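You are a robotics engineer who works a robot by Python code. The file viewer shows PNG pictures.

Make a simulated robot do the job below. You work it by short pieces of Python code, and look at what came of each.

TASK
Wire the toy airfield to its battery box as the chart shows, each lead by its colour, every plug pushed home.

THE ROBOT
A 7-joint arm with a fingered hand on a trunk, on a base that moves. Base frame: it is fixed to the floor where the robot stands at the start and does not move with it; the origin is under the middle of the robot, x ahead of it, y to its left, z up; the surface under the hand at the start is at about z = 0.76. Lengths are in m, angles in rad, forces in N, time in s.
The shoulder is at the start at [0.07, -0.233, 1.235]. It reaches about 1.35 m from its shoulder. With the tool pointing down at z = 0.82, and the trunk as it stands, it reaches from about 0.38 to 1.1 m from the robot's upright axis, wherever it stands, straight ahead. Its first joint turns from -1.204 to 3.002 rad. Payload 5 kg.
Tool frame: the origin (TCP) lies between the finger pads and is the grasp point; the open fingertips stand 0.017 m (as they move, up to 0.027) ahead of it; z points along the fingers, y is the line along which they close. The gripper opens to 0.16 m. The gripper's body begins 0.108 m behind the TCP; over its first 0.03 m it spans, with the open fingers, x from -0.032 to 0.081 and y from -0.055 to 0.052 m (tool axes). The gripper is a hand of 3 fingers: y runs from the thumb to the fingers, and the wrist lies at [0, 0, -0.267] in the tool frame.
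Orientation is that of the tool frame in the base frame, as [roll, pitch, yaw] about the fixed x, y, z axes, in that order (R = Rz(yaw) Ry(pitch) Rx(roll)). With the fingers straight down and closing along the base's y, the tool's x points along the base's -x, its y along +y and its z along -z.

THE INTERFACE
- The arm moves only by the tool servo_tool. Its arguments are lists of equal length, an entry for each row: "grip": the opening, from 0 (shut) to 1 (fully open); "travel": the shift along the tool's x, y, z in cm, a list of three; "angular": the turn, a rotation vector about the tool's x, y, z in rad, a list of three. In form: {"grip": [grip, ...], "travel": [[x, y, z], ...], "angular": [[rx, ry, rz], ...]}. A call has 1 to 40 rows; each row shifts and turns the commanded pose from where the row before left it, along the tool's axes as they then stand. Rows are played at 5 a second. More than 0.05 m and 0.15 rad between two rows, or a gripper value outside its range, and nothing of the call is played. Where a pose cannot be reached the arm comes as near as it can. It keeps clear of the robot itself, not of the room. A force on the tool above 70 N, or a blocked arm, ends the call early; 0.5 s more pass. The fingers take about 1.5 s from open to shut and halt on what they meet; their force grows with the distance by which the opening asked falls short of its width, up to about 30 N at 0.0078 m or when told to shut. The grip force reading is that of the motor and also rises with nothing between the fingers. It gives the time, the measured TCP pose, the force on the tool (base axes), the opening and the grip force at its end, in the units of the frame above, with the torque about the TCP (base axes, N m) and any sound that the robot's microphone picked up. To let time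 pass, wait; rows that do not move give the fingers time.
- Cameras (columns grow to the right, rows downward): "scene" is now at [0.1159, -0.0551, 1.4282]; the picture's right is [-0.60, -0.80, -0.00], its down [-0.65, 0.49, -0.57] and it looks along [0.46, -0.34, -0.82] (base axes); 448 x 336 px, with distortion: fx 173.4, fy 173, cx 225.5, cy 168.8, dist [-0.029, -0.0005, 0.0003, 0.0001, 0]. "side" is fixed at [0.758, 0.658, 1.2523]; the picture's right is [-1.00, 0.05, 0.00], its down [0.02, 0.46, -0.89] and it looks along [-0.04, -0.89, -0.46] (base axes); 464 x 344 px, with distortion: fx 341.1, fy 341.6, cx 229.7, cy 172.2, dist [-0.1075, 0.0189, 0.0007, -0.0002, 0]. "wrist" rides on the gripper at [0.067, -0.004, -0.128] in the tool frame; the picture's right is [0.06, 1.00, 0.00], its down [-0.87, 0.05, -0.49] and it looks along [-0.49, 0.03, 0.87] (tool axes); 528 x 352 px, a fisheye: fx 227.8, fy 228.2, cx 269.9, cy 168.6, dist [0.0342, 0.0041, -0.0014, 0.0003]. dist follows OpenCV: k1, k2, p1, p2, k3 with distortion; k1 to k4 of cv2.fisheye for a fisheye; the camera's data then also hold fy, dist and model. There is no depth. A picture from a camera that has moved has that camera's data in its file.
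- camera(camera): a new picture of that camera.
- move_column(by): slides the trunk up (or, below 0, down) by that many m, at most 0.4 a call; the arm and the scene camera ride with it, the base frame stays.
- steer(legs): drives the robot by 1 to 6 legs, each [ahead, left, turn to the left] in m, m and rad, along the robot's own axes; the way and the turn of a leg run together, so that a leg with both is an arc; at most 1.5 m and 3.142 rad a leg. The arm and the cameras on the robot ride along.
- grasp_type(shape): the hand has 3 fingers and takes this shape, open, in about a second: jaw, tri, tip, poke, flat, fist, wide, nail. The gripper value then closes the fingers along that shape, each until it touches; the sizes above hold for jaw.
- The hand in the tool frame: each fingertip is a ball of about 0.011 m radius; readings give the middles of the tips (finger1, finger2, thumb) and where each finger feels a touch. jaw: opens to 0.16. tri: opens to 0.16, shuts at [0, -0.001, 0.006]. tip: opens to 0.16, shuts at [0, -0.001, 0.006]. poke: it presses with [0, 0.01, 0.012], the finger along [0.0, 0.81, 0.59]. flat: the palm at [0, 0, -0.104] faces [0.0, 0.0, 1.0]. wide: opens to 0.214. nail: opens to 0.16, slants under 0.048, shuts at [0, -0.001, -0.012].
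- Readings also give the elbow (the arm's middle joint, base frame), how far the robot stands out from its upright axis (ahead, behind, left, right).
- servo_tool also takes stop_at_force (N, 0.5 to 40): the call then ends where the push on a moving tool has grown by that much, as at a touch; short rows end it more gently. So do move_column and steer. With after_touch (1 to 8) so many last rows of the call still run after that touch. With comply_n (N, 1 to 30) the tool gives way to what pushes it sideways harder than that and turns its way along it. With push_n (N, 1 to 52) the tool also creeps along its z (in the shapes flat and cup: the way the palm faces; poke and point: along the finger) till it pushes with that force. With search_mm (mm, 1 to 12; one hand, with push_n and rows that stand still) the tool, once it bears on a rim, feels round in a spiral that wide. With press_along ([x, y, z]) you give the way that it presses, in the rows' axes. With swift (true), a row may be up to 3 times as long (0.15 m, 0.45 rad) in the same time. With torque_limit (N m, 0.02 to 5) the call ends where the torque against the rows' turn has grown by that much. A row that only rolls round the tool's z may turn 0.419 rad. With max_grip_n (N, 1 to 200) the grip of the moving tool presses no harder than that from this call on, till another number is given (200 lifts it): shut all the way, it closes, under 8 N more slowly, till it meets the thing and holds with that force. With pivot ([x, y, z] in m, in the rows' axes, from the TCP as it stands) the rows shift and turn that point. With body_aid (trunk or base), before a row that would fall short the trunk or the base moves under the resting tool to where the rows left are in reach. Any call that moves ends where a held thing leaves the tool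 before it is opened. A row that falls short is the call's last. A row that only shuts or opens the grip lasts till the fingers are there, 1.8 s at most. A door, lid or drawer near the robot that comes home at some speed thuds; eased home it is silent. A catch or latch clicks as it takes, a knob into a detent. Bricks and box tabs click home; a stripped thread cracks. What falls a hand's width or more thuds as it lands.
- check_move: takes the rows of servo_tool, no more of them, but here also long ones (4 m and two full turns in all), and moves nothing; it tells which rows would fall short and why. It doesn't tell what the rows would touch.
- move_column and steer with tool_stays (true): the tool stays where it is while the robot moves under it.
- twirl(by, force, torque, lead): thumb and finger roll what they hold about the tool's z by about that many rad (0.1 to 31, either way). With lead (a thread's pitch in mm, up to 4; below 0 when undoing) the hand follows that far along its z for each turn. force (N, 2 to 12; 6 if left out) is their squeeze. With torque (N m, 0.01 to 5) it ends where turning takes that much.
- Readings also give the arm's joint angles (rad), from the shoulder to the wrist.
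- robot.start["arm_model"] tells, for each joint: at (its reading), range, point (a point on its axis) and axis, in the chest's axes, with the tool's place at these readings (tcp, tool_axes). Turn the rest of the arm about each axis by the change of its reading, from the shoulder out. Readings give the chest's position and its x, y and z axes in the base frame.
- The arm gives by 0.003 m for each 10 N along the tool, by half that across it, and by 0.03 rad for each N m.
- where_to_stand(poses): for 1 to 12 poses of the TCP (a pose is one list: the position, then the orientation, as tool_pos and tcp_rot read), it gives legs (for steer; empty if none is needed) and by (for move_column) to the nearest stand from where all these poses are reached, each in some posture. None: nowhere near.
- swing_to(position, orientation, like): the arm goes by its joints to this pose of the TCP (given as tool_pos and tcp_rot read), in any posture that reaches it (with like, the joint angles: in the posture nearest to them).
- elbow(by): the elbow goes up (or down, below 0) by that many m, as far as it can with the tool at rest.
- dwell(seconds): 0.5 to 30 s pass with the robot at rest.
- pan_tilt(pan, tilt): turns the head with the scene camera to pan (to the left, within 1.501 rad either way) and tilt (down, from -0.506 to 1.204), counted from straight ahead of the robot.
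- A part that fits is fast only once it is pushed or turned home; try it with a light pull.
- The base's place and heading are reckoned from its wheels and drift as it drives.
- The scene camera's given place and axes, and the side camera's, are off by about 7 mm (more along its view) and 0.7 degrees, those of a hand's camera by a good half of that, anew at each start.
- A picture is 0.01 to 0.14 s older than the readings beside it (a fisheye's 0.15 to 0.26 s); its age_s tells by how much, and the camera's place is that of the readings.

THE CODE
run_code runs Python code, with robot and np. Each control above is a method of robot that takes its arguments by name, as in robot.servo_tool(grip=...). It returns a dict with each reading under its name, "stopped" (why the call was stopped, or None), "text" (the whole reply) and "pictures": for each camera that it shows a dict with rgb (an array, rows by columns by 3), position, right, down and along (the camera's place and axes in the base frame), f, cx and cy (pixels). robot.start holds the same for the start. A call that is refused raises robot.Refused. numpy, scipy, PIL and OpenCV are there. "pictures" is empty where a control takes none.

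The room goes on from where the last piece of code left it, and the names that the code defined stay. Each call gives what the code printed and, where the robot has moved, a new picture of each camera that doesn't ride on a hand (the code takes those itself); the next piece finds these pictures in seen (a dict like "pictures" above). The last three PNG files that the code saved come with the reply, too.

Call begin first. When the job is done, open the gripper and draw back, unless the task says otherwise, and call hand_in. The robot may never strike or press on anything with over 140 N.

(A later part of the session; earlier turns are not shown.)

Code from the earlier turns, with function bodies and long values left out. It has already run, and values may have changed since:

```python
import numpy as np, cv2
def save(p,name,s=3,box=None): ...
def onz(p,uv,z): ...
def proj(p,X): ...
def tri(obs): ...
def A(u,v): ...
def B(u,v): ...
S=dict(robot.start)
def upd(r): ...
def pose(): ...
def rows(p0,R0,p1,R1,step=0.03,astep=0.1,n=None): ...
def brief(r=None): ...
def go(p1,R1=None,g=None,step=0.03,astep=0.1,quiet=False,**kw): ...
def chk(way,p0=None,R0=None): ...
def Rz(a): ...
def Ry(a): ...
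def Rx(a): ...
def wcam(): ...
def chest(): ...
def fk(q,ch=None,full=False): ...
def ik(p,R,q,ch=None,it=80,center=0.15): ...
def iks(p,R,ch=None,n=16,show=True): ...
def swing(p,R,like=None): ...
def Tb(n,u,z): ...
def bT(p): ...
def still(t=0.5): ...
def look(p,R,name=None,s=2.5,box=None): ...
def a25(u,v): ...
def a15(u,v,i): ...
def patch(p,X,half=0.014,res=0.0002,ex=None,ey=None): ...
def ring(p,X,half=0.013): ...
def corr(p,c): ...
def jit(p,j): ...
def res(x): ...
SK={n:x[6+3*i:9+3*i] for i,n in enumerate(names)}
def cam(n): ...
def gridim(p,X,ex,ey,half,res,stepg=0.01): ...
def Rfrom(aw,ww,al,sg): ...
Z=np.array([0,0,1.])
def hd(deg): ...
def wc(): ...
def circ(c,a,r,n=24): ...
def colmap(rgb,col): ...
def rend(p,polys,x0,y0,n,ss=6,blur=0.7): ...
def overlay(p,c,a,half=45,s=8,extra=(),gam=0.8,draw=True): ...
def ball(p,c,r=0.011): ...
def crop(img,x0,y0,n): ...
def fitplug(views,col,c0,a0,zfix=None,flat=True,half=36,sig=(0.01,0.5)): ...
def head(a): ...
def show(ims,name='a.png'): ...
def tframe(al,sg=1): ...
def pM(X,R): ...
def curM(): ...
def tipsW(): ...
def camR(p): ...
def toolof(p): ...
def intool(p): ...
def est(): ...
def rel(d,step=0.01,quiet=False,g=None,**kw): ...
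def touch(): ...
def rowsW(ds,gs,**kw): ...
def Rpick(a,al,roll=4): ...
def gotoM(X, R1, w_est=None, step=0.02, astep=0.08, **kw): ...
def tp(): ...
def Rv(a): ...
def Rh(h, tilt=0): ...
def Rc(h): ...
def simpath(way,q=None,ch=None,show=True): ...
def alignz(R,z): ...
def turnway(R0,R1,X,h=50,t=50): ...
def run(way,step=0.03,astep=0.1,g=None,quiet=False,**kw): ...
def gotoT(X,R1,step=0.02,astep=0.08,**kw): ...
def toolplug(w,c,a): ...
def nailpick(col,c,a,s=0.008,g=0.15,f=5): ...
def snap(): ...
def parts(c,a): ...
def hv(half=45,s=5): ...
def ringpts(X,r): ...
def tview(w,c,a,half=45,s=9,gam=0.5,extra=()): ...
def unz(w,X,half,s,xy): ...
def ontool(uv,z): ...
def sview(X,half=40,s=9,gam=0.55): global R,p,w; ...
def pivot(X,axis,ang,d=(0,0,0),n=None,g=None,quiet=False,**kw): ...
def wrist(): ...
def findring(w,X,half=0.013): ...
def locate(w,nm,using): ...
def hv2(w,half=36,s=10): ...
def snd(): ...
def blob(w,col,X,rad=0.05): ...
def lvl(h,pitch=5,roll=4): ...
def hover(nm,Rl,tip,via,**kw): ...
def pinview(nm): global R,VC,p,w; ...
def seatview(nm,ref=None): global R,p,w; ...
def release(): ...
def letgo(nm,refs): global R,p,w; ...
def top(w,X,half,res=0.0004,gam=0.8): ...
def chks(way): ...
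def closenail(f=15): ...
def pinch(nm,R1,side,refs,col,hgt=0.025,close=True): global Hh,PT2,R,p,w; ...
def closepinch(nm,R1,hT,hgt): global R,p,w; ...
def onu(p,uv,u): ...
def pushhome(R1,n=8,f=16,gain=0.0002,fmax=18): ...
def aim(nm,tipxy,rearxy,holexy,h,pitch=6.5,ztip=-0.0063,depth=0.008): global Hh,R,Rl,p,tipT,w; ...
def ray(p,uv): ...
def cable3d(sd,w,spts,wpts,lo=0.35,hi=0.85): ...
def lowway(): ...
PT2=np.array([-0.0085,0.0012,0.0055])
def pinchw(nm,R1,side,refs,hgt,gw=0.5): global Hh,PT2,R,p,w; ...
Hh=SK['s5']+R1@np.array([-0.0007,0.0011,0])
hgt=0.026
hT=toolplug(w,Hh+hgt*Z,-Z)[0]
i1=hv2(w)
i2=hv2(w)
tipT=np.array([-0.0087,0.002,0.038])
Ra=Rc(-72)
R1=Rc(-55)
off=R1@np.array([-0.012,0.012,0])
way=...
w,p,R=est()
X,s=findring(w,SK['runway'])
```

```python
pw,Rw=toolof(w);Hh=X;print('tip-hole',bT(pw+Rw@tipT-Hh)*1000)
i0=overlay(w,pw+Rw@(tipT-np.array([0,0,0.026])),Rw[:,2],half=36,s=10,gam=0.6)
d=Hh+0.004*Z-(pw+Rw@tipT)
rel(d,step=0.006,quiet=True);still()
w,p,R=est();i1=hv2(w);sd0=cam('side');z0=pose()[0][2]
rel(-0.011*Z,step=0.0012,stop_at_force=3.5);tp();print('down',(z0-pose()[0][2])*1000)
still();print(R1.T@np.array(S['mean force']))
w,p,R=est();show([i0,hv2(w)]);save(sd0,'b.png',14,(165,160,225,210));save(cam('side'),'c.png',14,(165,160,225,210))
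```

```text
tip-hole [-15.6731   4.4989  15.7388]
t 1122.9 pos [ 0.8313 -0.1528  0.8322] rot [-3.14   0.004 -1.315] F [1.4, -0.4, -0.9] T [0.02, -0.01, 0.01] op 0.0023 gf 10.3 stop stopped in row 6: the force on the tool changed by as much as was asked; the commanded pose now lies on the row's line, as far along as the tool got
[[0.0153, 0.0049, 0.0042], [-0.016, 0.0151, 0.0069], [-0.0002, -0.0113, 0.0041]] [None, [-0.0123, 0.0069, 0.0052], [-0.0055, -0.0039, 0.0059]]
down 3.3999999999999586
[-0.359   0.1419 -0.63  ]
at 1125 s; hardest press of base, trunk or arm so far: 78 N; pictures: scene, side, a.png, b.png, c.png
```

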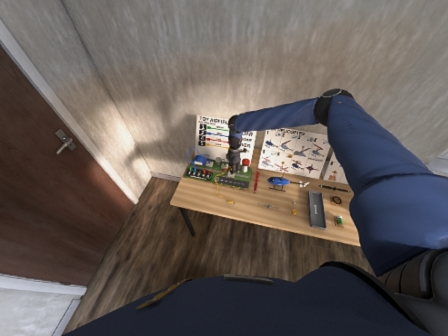

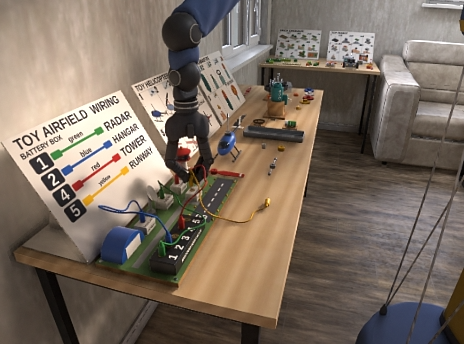

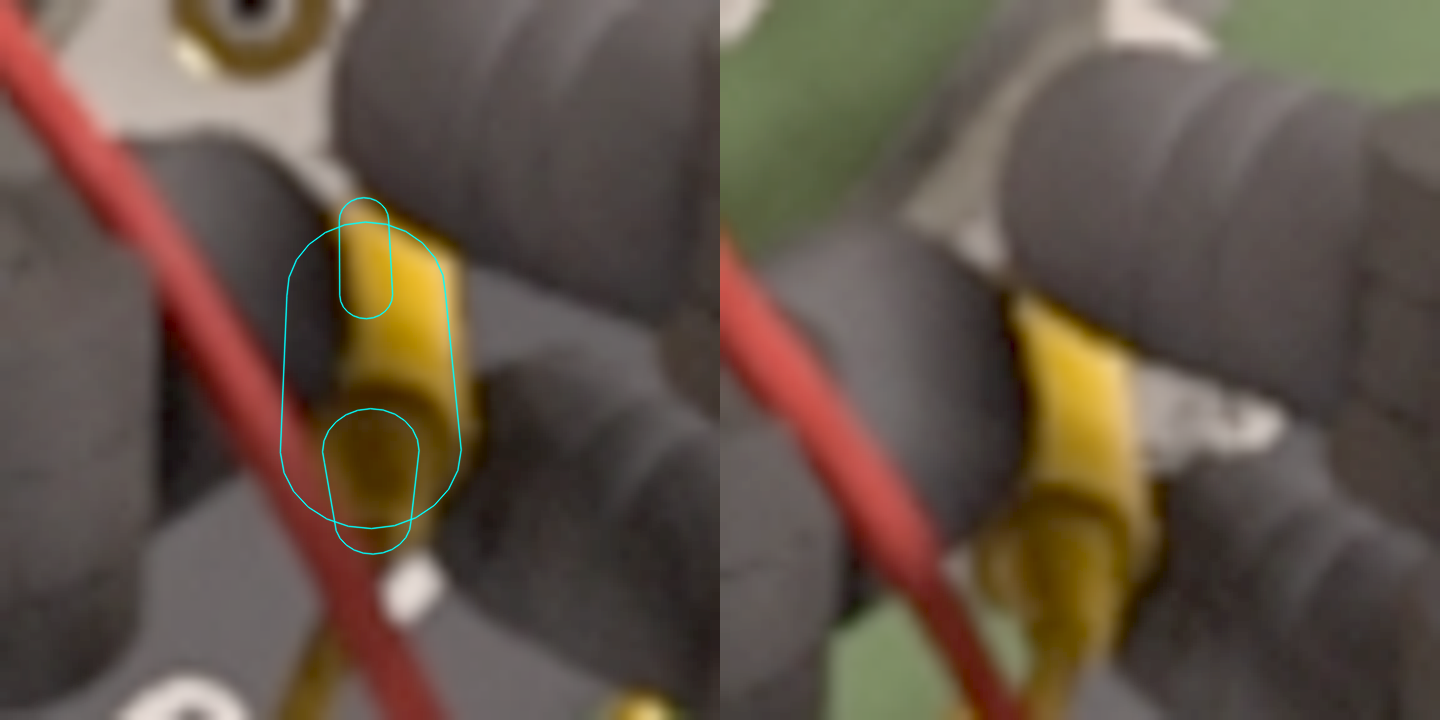

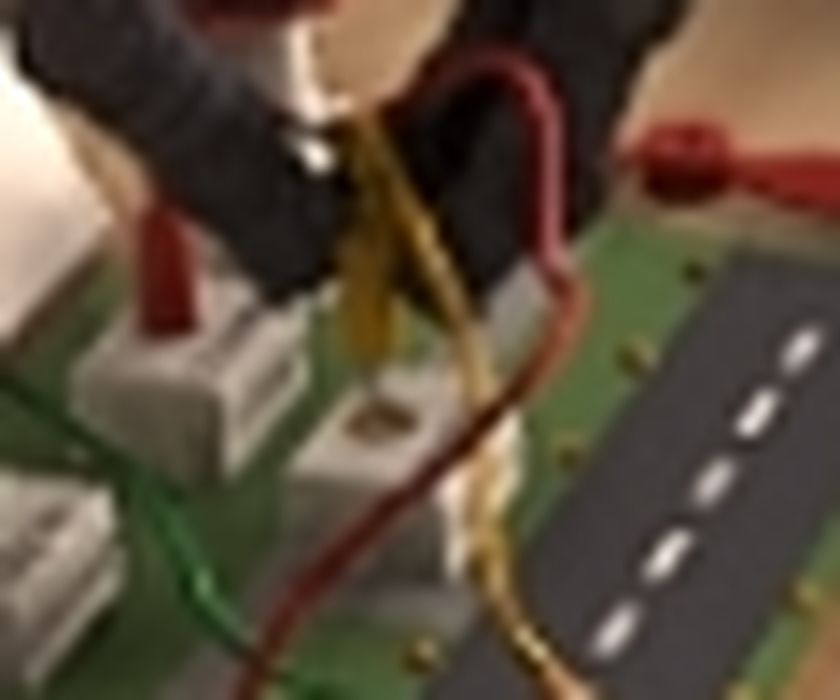

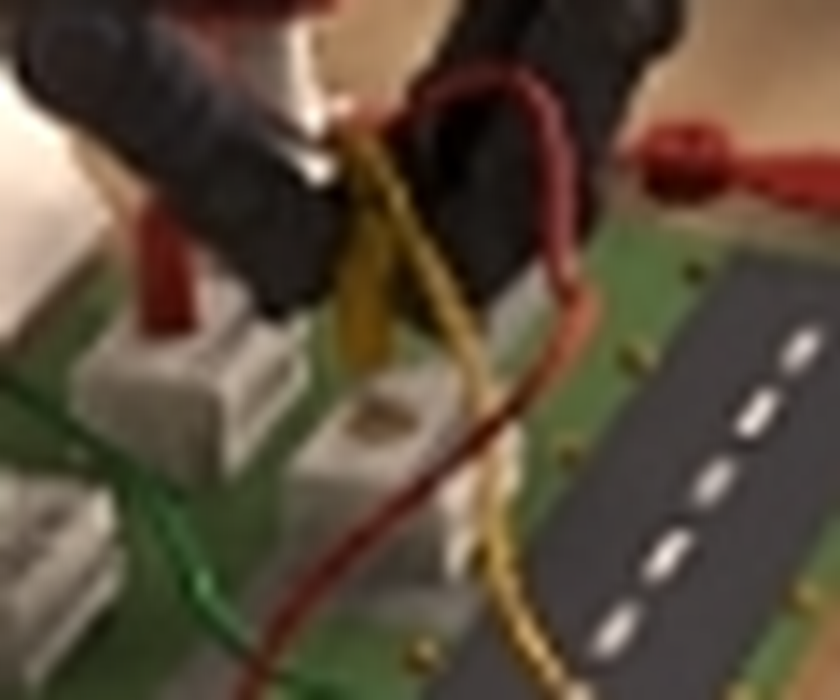

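```python
z0=pose()[0][2]
rowsW([0.0015*Z]*2+[-0.002*hd(15)]+[[0,0,0]]*2,[0]*5)
sd0=cam('side')
rel(-0.011*Z,step=0.0012,stop_at_force=3.5);tp();print('below first touch',(z0-pose()[0][2])*1000)
still();print(R1.T@np.array(S['mean force']))
w,p,R=est();show([hv2(w)]);save(sd0,'b.png',20,(175,170,210,200));save(cam('side'),'c.png',20,(175,170,210,200))
```

```text
t 1128.3 pos [ 0.8287 -0.1521  0.8354] rot [-3.14   0.004 -1.315] F [0.0, 0.5, -0.7] T [0.0, 0.03, 0.01] op 0.0008 gf 6.4 stop None
t 1131.0 pos [ 0.828  -0.1522  0.8273] rot [-3.14   0.005 -1.315] F [-0.4, 0.1, 0.1] T [0.02, 0.02, -0.04] op 0.0009 gf 10.8 stop stopped in row 9: the force on the tool changed by as much as was asked; the commanded pose now lies on the row's line, as far along as the tool got
[[0.0157, 0.0039, 0.0033], [-0.0153, 0.0149, 0.0065], [0.0006, -0.0113, 0.0038]] [None, [-0.012, 0.0069, 0.0071], [-0.0051, -0.004, 0.0052]]
below first touch 5.39999999999996
[-0.9172  0.4479  0.69  ]
at 1133 s; hardest press of base, trunk or arm so far: 78 N; pictures: scene, side, a.png, b.png, c.png
```

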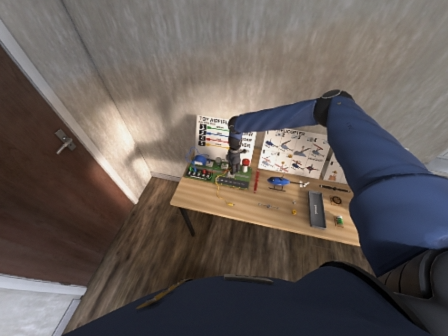

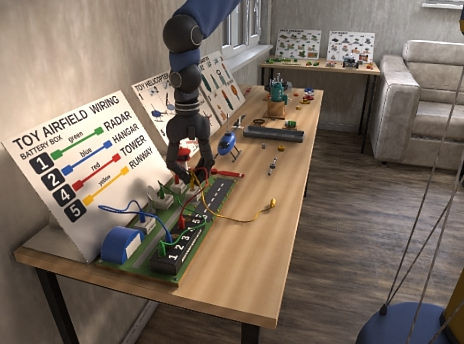

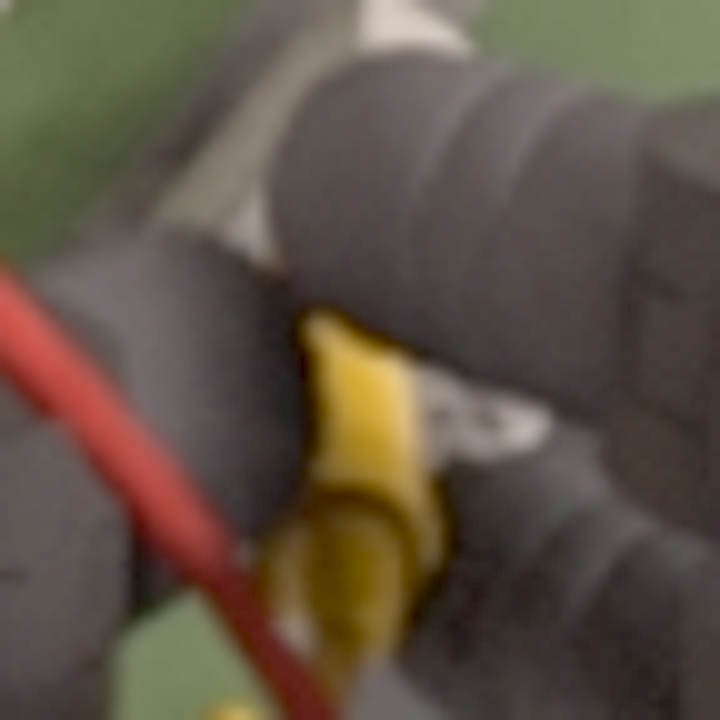

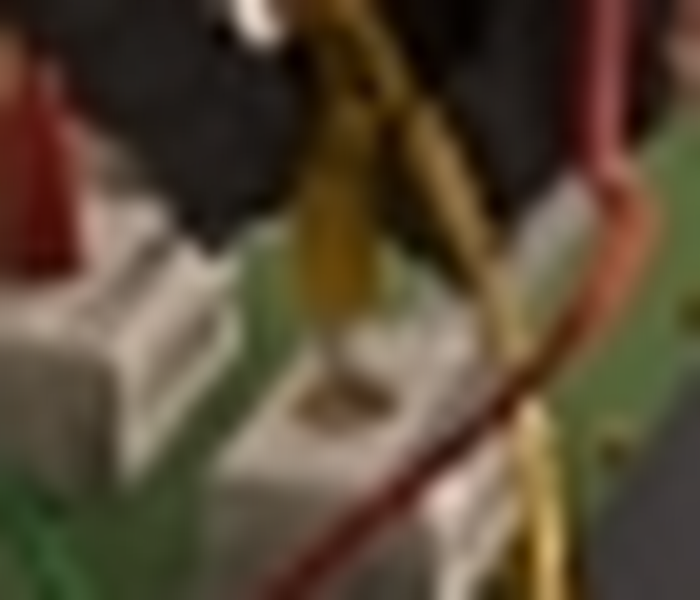

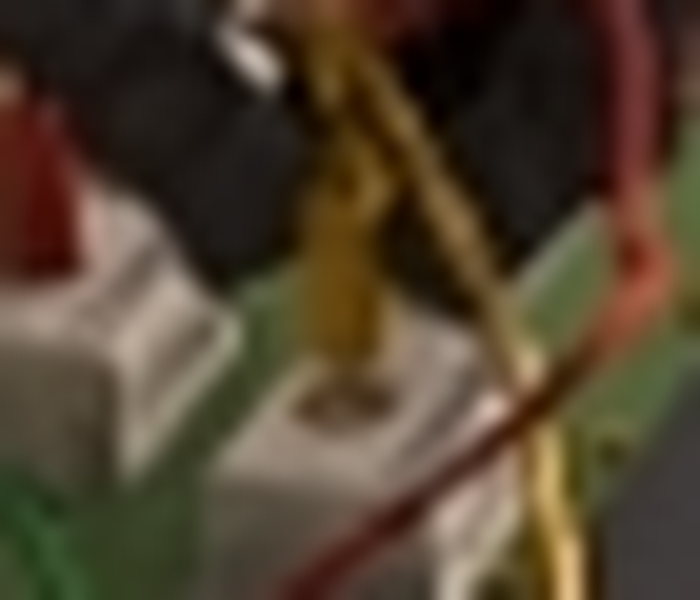

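```python
def ypos(sd):
    im=sd['rgb'].astype(int);m=(im[...,0]>150)&(im[...,1]>95)&(im[...,2]<60)&(im[...,0]-im[...,2]>120)
    m[:185]=0;m[235:]=0;m[:,:255]=0;m[:,310:]=0
    m2=cv2.erode(m.astype(np.uint8),np.ones((3,3),np.uint8))>0
    ys,xs=np.nonzero(m2 if m2.sum()>2 else m);return bT(onz(sd,(xs.mean(),ys.mean()),0.766)),len(xs)
sd=cam('side');print(ypos(sd),[np.round(bT(onz(sd,uv,0.76)),3) for uv in [(296,225),(300,195)]]);save(sd,'c.png',7,(170,160,330,260))
sd=cam('side');print(ypos(sd))
```

```text
(array([0.6056, 0.1089, 0.766 ]), 4) [array([0.534, 0.183, 0.76 ]), array([0.543, 0.037, 0.76 ])]
(array([0.6   , 0.1137, 0.766 ]), 1)
at 1136 s; hardest press of base, trunk or arm so far: 78 N; pictures: c.png
```

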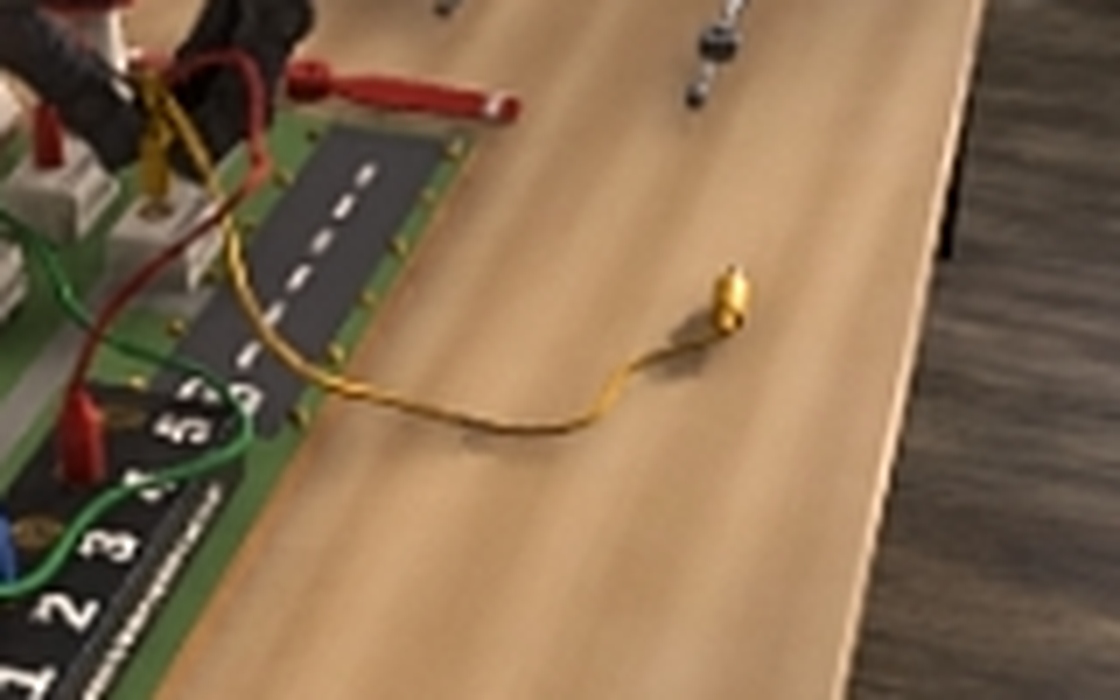

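```python
ok=pushhome(R1,n=9,f=22);print(ok);tp()
if ok:
    rowsW([0.001*Z]*4,[0,0,0.05,0.2]);print(snd())
    w,p,R=est();i1=overlay(w,Hh+0.012*Z,-Z,half=40,s=9,gam=0.6,draw=False)
    rowsW([0.004*Z]*2,[0.26,0.32])
    rel(0.11*Z,step=0.025)
    show([i1])
sd=cam('side');print(ypos(sd));save(sd,'c.png',7,(150,140,330,260))
```

```text
t 1139.4 pos [ 0.8297 -0.1507  0.8266] rot [ 3.141  0.005 -1.315] F [-1.0, 0.6, 3.2] T [0.05, 0.03, 0.04] op 0.0 gf 22.0 stop None
   [-0.6833  0.3863 -3.11  ] [] [None, [-0.0124, 0.008, 0.0059], [-0.0034, -0.0032, 0.0041]]
t 1140.5 pos [ 0.8293 -0.1506  0.8268] rot [-3.141  0.007 -1.316] F [-1.1, 0.2, 8.7] T [0.08, 0.04, 0.0] op 0.0 gf 22.0 stop None
   [-0.2127  0.678  -7.21  ] [] [None, [-0.0121, 0.0079, 0.007], [-0.0023, -0.0033, 0.0039]]
t 1141.6 pos [ 0.8293 -0.1518  0.8247] rot [-3.141  0.007 -1.316] F [1.6, 0.2, 8.1] T [0.07, 0.03, 0.0] op 0.0 gf 21.4 stop None
   [-0.4381 -0.4901 -7.83  ] [] [None, [-0.0122, 0.0076, 0.007], [-0.0033, -0.0025, 0.0037]]
t 1142.7 pos [ 0.8292 -0.1503  0.8236] rot [-3.141  0.007 -1.316] F [1.0, -0.4, 10.6] T [0.08, 0.07, 0.01] op 0.0 gf 22.1 stop None
   [  0.2605  -0.1994 -10.9   ] [] [None, [-0.012, 0.0073, 0.0065], [-0.0029, -0.0034, 0.0037]]
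t 1143.8 pos [ 0.8303 -0.151   0.8233] rot [-3.141  0.008 -1.313] F [-1.3, -0.3, 13.4] T [0.1, 0.14, 0.03] op 0.0 gf 21.6 stop None
   [  0.7596   0.9903 -12.84  ] [] [None, [-0.0115, 0.0079, 0.0065], [-0.0041, -0.0022, 0.0041]]
t 1144.9 pos [ 0.8304 -0.1511  0.8229] rot [-3.139  0.008 -1.313] F [-0.2, -1.7, 16.1] T [0.12, 0.12, -0.01] op 0.0 gf 21.8 stop None
   [  1.0096   0.4051 -15.32  ] [] [None, [-0.0114, 0.0088, 0.0073], [-0.003, -0.0016, 0.0044]]
t 1146.0 pos [ 0.8308 -0.1515  0.8214] rot [-3.139  0.01  -1.313] F [1.3, -1.7, 18.9] T [0.16, 0.1, 0.03] op 0.0 gf 21.9 stop None
   [  1.4931  -0.511  -19.09  ] [] [None, [-0.0122, 0.0091, 0.0074], [-0.0034, -0.0021, 0.0039]]
False
[[0.0145, 0.0014, 0.0029], [-0.0148, 0.0151, 0.0079], [0.0003, -0.0079, 0.0029]] [None, [-0.0122, 0.0091, 0.0074], [-0.0034, -0.0021, 0.0039]]
(array([0.5982, 0.1053, 0.766 ]), 4)
at 1146 s; hardest press of base, trunk or arm so far: 78 N; pictures: scene, side, c.png
```

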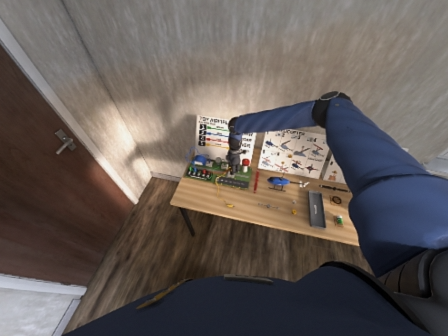

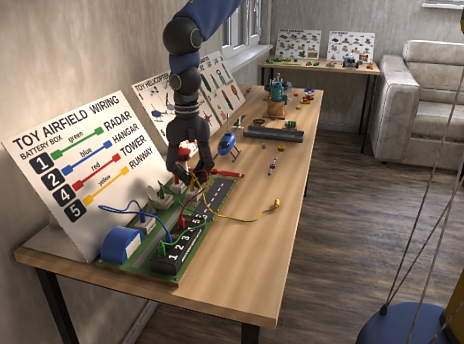

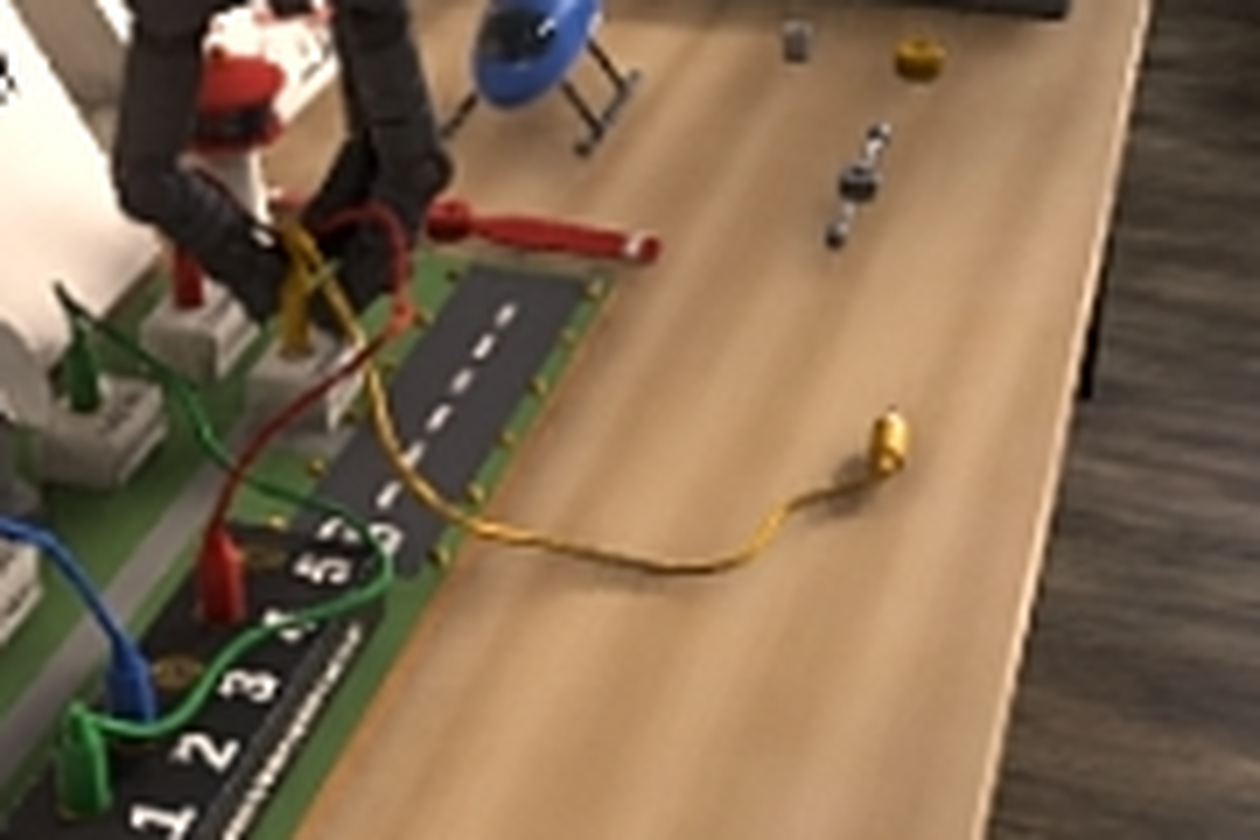

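```python
w,p,R=est();i0=hv2(w);ok=False
for d in [(0.0008,0),(0,-0.0008),(0,0.0016),(-0.0008,-0.0008)]:
    rowsW([R1@np.array([d[0],d[1],0])]+[[0,0,0]]*2,[0]*3);print('  ',R1.T@np.array(S['mean force']),snd())
    if snd(): ok=True;break
    if S['mean force'][2]<13: break
print(ok);tp()
w,p,R=est();show([i0,hv2(w)]);sd=cam('side');print(ypos(sd));save(sd,'c.png',20,(175,170,210,200))
```

```text
t 1146.7 pos [ 0.8299 -0.1529  0.8224] rot [-3.139  0.01  -1.313] F [-0.7, -0.1, 17.1] T [0.15, 0.17, -0.03] op 0.0 gf 22.1 stop None
   [  0.3914   0.2395 -17.55  ] []
t 1147.5 pos [ 0.8302 -0.153   0.8221] rot [-3.139  0.01  -1.313] F [-0.9, -0.8, 15.4] T [0.18, 0.18, 0.0] op 0.0 gf 22.5 stop None
   [  0.507    1.0055 -16.21  ] []
t 1148.2 pos [ 0.8297 -0.1533  0.8219] rot [-3.139  0.009 -1.315] F [2.9, -0.8, 16.0] T [0.16, 0.1, -0.03] op 0.0 gf 21.6 stop None
   [  0.7856  -2.4295 -17.11  ] []
t 1148.9 pos [ 0.8298 -0.153   0.822 ] rot [-3.139  0.008 -1.315] F [2.1, -2.8, 15.4] T [0.15, 0.14, -0.03] op 0.0 gf 22.0 stop None
   [  2.4371  -1.8316 -14.68  ] []
False
[[0.0145, 0.0014, 0.0029], [-0.0148, 0.0151, 0.0079], [-0.0002, -0.0096, 0.0026]] [None, [-0.0115, 0.0092, 0.0067], [-0.0035, -0.0026, 0.0035]]
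(array([0.5981, 0.1044, 0.766 ]), 3)
at 1149 s; hardest press of base, trunk or arm so far: 78 N; pictures: scene, side, a.png, c.png
```

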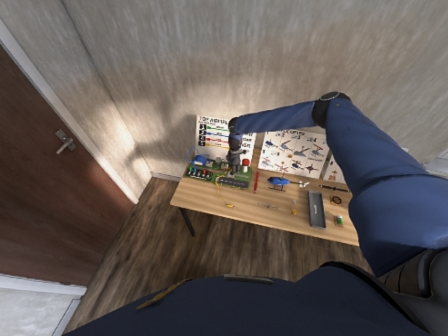

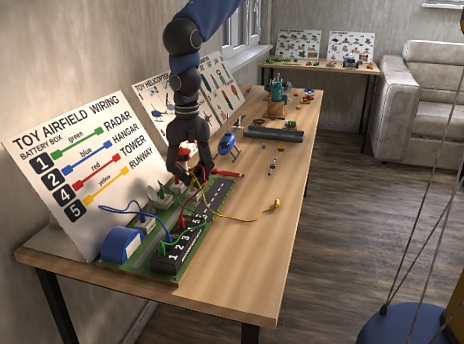

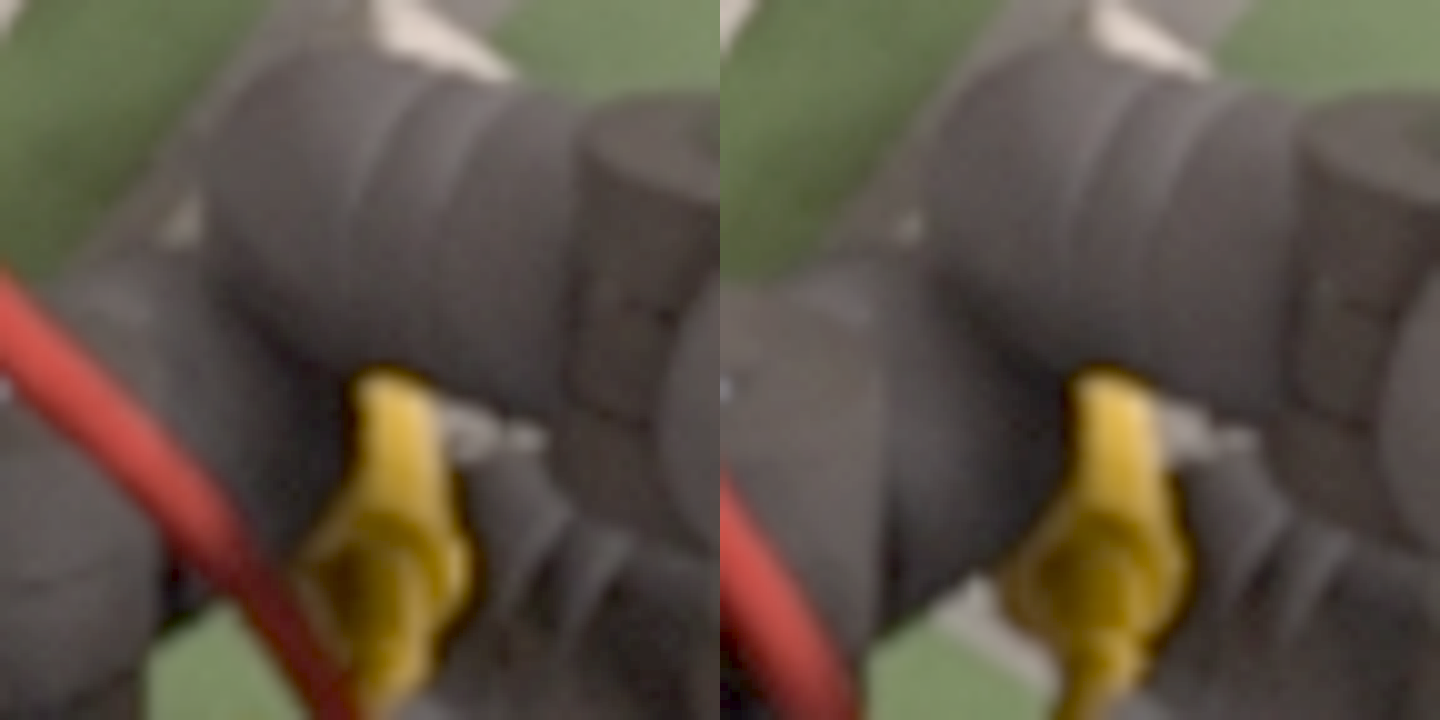

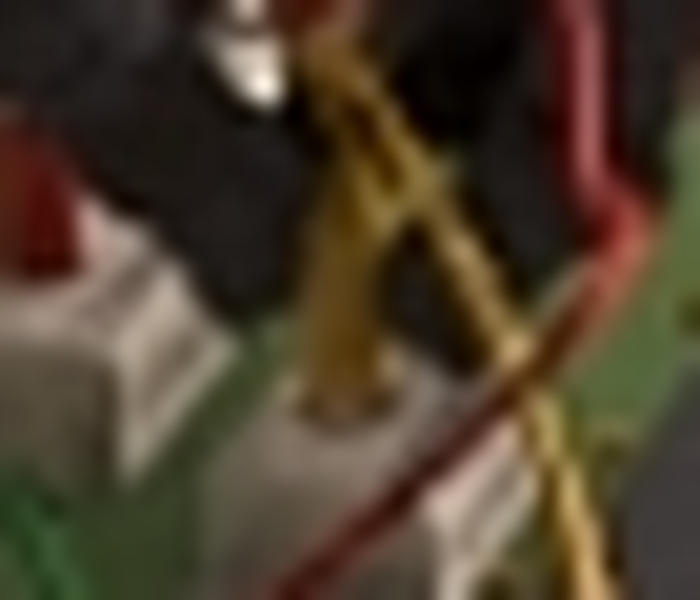

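```python
rowsW([0.001*Z+R1@np.array([0.0002,-0.0002,0])]*4,[0]*4);print(snd(),S['wrist_force'])
rowsW([0.001*Z]*4+[[0,0,0]]*2,[0,0.05,0.12,0.17,0.17,0.17]);print(snd());tp()
rel(0.006*Z,quiet=True);still()
w,p,R=est();print(toolplug(w,Hh+0.028*Z,-Z)[0])
show([overlay(w,Hh+0.019*Z,-Z,half=40,s=9,gam=0.55,draw=d_) for d_ in (0,1)]);sd=cam('side');print(ypos(sd));save(sd,'c.png',20,(175,170,210,200))
```

```text
t 1149.8 pos [ 0.8299 -0.1532  0.8224] rot [-3.141  0.007 -1.315] F [1.1, -1.1, 7.8] T [0.11, 0.04, 0.0] op 0.0 gf 22.2 stop None
[] [1.1, -1.1, 7.8]
t 1151.9 pos [ 0.8305 -0.1529  0.8218] rot [-3.14   0.003 -1.316] F [0.4, 0.3, 0.6] T [-0.01, 0.03, 0.0] op 0.0258 gf 0.1 stop None
[]
[[0.0147, 0.0241, 0.0058], [-0.0153, 0.024, 0.0061], [0.0006, -0.0244, 0.0053]] no touch
[-0.009   0.0022  0.0055]
(array([0.5982, 0.1053, 0.766 ]), 4)
at 1153 s; hardest press of base, trunk or arm so far: 78 N; pictures: scene, side, a.png, c.png
```

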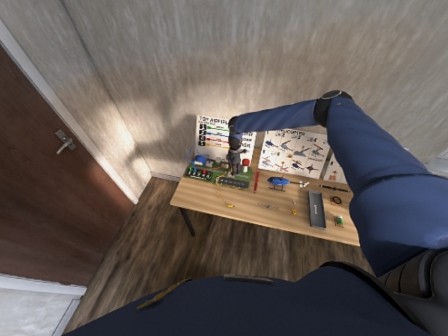

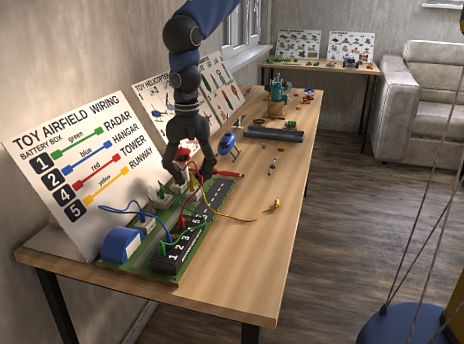

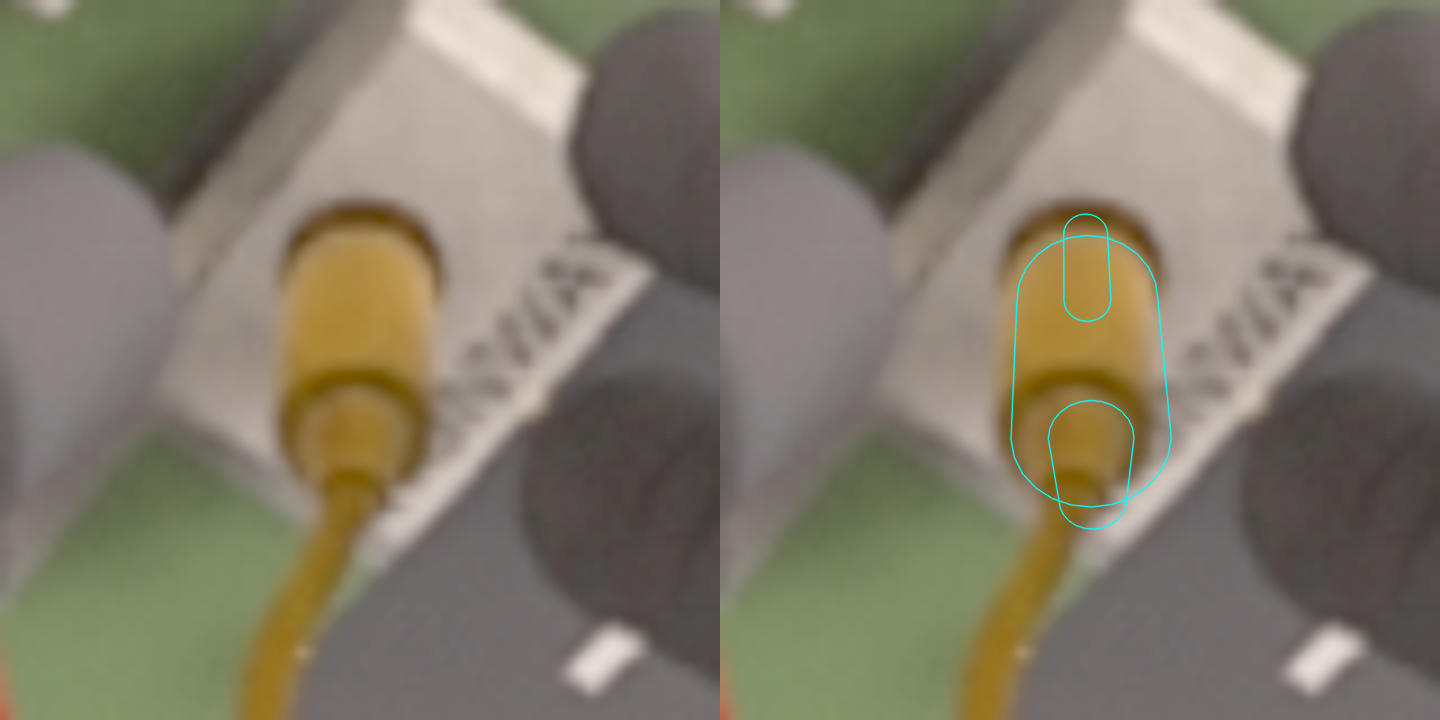

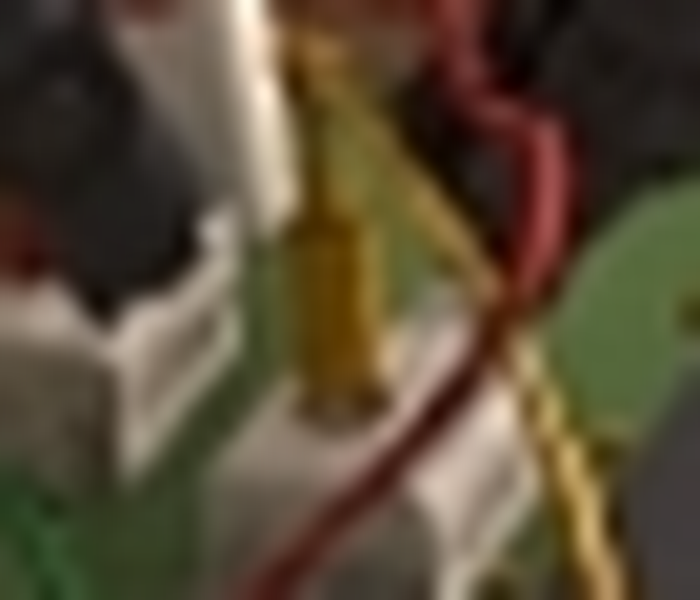

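```python
rel(-0.003*Z+R1@np.array([-0.001,0.0002,0]),quiet=True)
rowsW([[0,0,0]]*6,[0.15,0.1,0.07,0.05,0.05,0.05],max_grip_n=5);tp();print(R1.T@np.array(S['mean force']))
rowsW([R1@np.array([0,-0.0005,0])]*3+[[0,0,0]]*3,[0]*6,max_grip_n=20);tp();print(R1.T@np.array(S['mean force']))
w,p,R=est();i0=hv2(w)
ok=pushhome(R1,n=8,f=20,fmax=17);print(ok);tp()
w,p,R=est();show([i0,hv2(w)]);sd=cam('side');print(ypos(sd));save(sd,'c.png',20,(175,170,210,200))
```

```text
t 1156.8 pos [ 0.8312 -0.152   0.8254] rot [-3.14   0.003 -1.316] F [-0.8, -0.2, 0.0] T [0.01, 0.03, -0.02] op 0.0078 gf 1.7 stop None
[[0.0155, 0.0138, 0.005], [-0.0146, 0.0166, 0.0053], [0.0005, -0.0129, 0.0038]] [None, [-0.0121, 0.0086, 0.006], [-0.005, -0.004, 0.0043]]
[ 0.1578 -0.0095  0.01  ]
t 1158.5 pos [ 0.8315 -0.1524  0.8253] rot [-3.14   0.005 -1.316] F [1.8, 2.1, -0.7] T [0.01, 0.05, 0.01] op 0.0032 gf 19.7 stop None
[[0.0153, 0.0034, 0.0014], [-0.0152, 0.0161, 0.0074], [0.0002, -0.0102, 0.0041]] [None, [-0.0126, 0.0093, 0.0058], [-0.003, -0.0025, 0.0029]]
[-1.2439 -1.617  -0.19  ]
t 1159.6 pos [ 0.8319 -0.1507  0.8244] rot [ 3.141  0.005 -1.316] F [0.2, 0.2, 1.6] T [0.05, 0.08, 0.0] op 0.0032 gf 19.9 stop None
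   [-0.4036 -0.2324 -1.21  ] [] [None, [-0.0127, 0.0086, 0.0055], [-0.0034, -0.0015, 0.0035]]
t 1160.7 pos [ 0.8322 -0.1507  0.8239] rot [ 3.141  0.007 -1.315] F [-0.7, -0.2, 5.6] T [0.04, 0.1, -0.03] op 0.0033 gf 19.9 stop None
   [-0.5351  0.3743 -5.72  ] [] [None, [-0.0121, 0.0083, 0.0062], [-0.0027, -0.0005, 0.003]]
t 1161.8 pos [ 0.8318 -0.1519  0.8233] rot [-3.141  0.007 -1.315] F [0.2, -0.6, 8.0] T [0.06, 0.08, 0.02] op 0.0036 gf 20.7 stop None
   [ 0.5524 -0.8251 -8.17  ] [] [None, [-0.0121, 0.0091, 0.0061], [-0.0027, -0.0012, 0.0042]]
t 1162.9 pos [ 0.8322 -0.1515  0.8217] rot [-3.141  0.009 -1.315] F [0.0, -0.8, 13.1] T [0.09, 0.08, 0.02] op 0.0038 gf 20.0 stop None
   [  0.3617   0.2729 -12.53  ] [] [None, [-0.0123, 0.0108, 0.0063], [-0.0039, -0.0015, 0.0027]]
t 1164.0 pos [ 0.8315 -0.1516  0.8217] rot [-3.141  0.009 -1.315] F [1.6, 0.4, 13.8] T [0.13, 0.14, 0.0] op 0.0043 gf 20.1 stop None
   [  0.3951  -1.2814 -14.18  ] [] [None, [-0.0117, 0.0102, 0.0059], [-0.0029, -0.0005, 0.0027]]
t 1165.1 pos [ 0.8325 -0.1511  0.8176] rot [ 3.141  0.009 -1.315] F [-1.2, -0.1, 11.5] T [0.13, 0.17, 0.0] op 0.0043 gf 19.6 stop None
   [ -0.2167   0.1904 -11.19  ] ['heard: snap'] [None, [-0.012, 0.0104, 0.005], [-0.0035, -0.001, 0.0041]]
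t 1166.0 pos [ 0.8325 -0.1511  0.8176] rot [ 3.141  0.009 -1.315] F [-1.4, 0.8, 11.3] T [0.08, 0.13, 0.0] op 0.0043 gf 19.6 stop None
   [ -0.4194   0.5606 -11.65  ] []
True
[[0.0153, 0.0034, 0.0014], [-0.0148, 0.0162, 0.0058], [0.0, -0.008, 0.0032]] [None, [-0.0113, 0.0098, 0.0065], [-0.0026, -0.0003, 0.0033]]
(array([0.5932, 0.1141, 0.766 ]), 2)
at 1166 s; hardest press of base, trunk or arm so far: 78 N; pictures: scene, side, a.png, c.png
```

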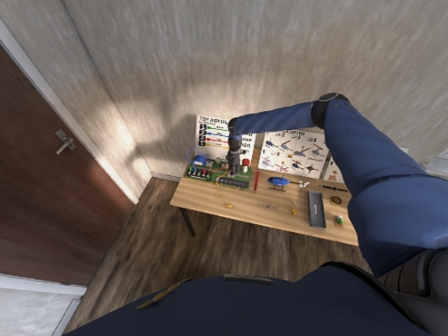

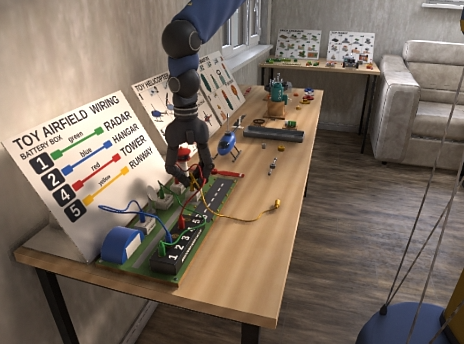

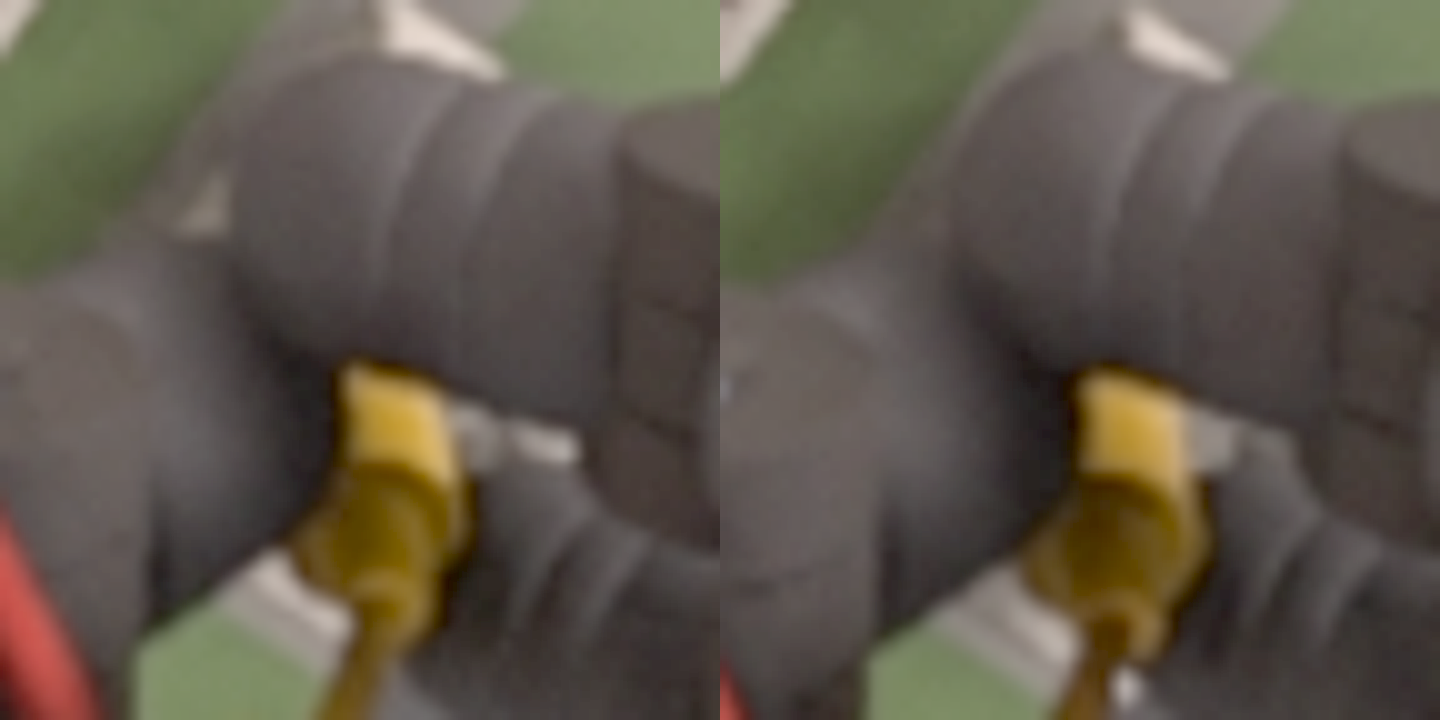

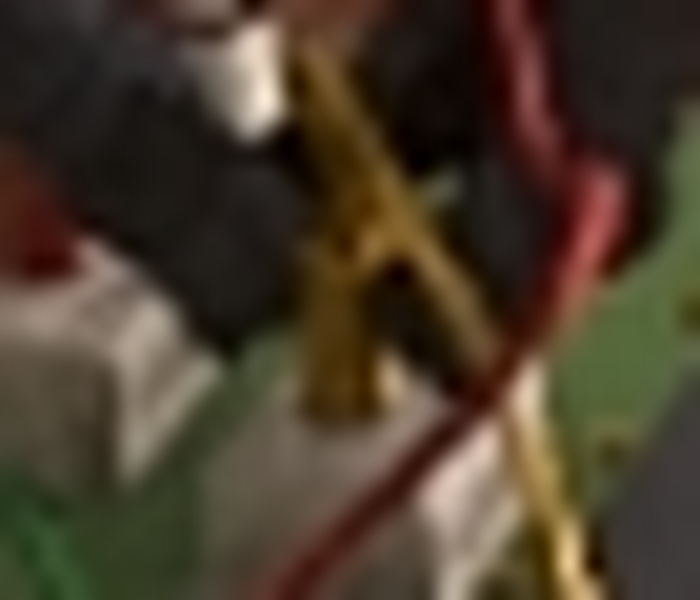

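```python
rowsW([0.001*Z]*2,[0]*2)
rowsW([0.001*Z]*3+[[0,0,0]]*2,[0,0.03,0.1,0.2,0.2]);print(snd())
w,p,R=est();i1=overlay(w,Hh+0.012*Z,-Z,half=40,s=9,gam=0.6,draw=False);i2=overlay(w,Hh+0.012*Z,-Z,half=40,s=9,gam=0.6,draw=True)
rowsW([0.005*Z]*3,[0.3,0.4,0.48])
rel(0.11*Z,step=0.015,stop_at_force=4);still()
show([i1,i2]);sd=cam('side');print(ypos(sd));save(sd,'c.png',6,(110,130,320,280));save(cam('wrist'),'b.png',2)
```

```text
t 1166.5 pos [ 0.8325 -0.1511  0.8179] rot [ 3.141  0.009 -1.315] F [-0.9, 0.3, 7.5] T [0.05, 0.12, -0.01] op 0.0043 gf 19.8 stop None
t 1168.4 pos [ 0.8308 -0.1503  0.8179] rot [-3.139  0.003 -1.315] F [0.6, -0.6, -0.5] T [0.0, 0.0, 0.01] op 0.0306 gf 0.0 stop None
[]
t 1169.5 pos [ 0.8316 -0.152   0.8316] rot [-3.139  0.003 -1.315] F [0.6, -0.3, -0.5] T [-0.01, -0.01, -0.01] op 0.0756 gf 0.0 stop None
t 1174.3 pos [ 0.8305 -0.152   0.9411] rot [-3.139  0.003 -1.315] F [-0.7, 0.4, 0.6] T [0.02, 0.03, -0.01] op 0.0765 gf 0.0 stop None
(array([0.5932, 0.1141, 0.766 ]), 2)
at 1175 s; hardest press of base, trunk or arm so far: 78 N; pictures: scene, side, a.png, c.png, b.png
```

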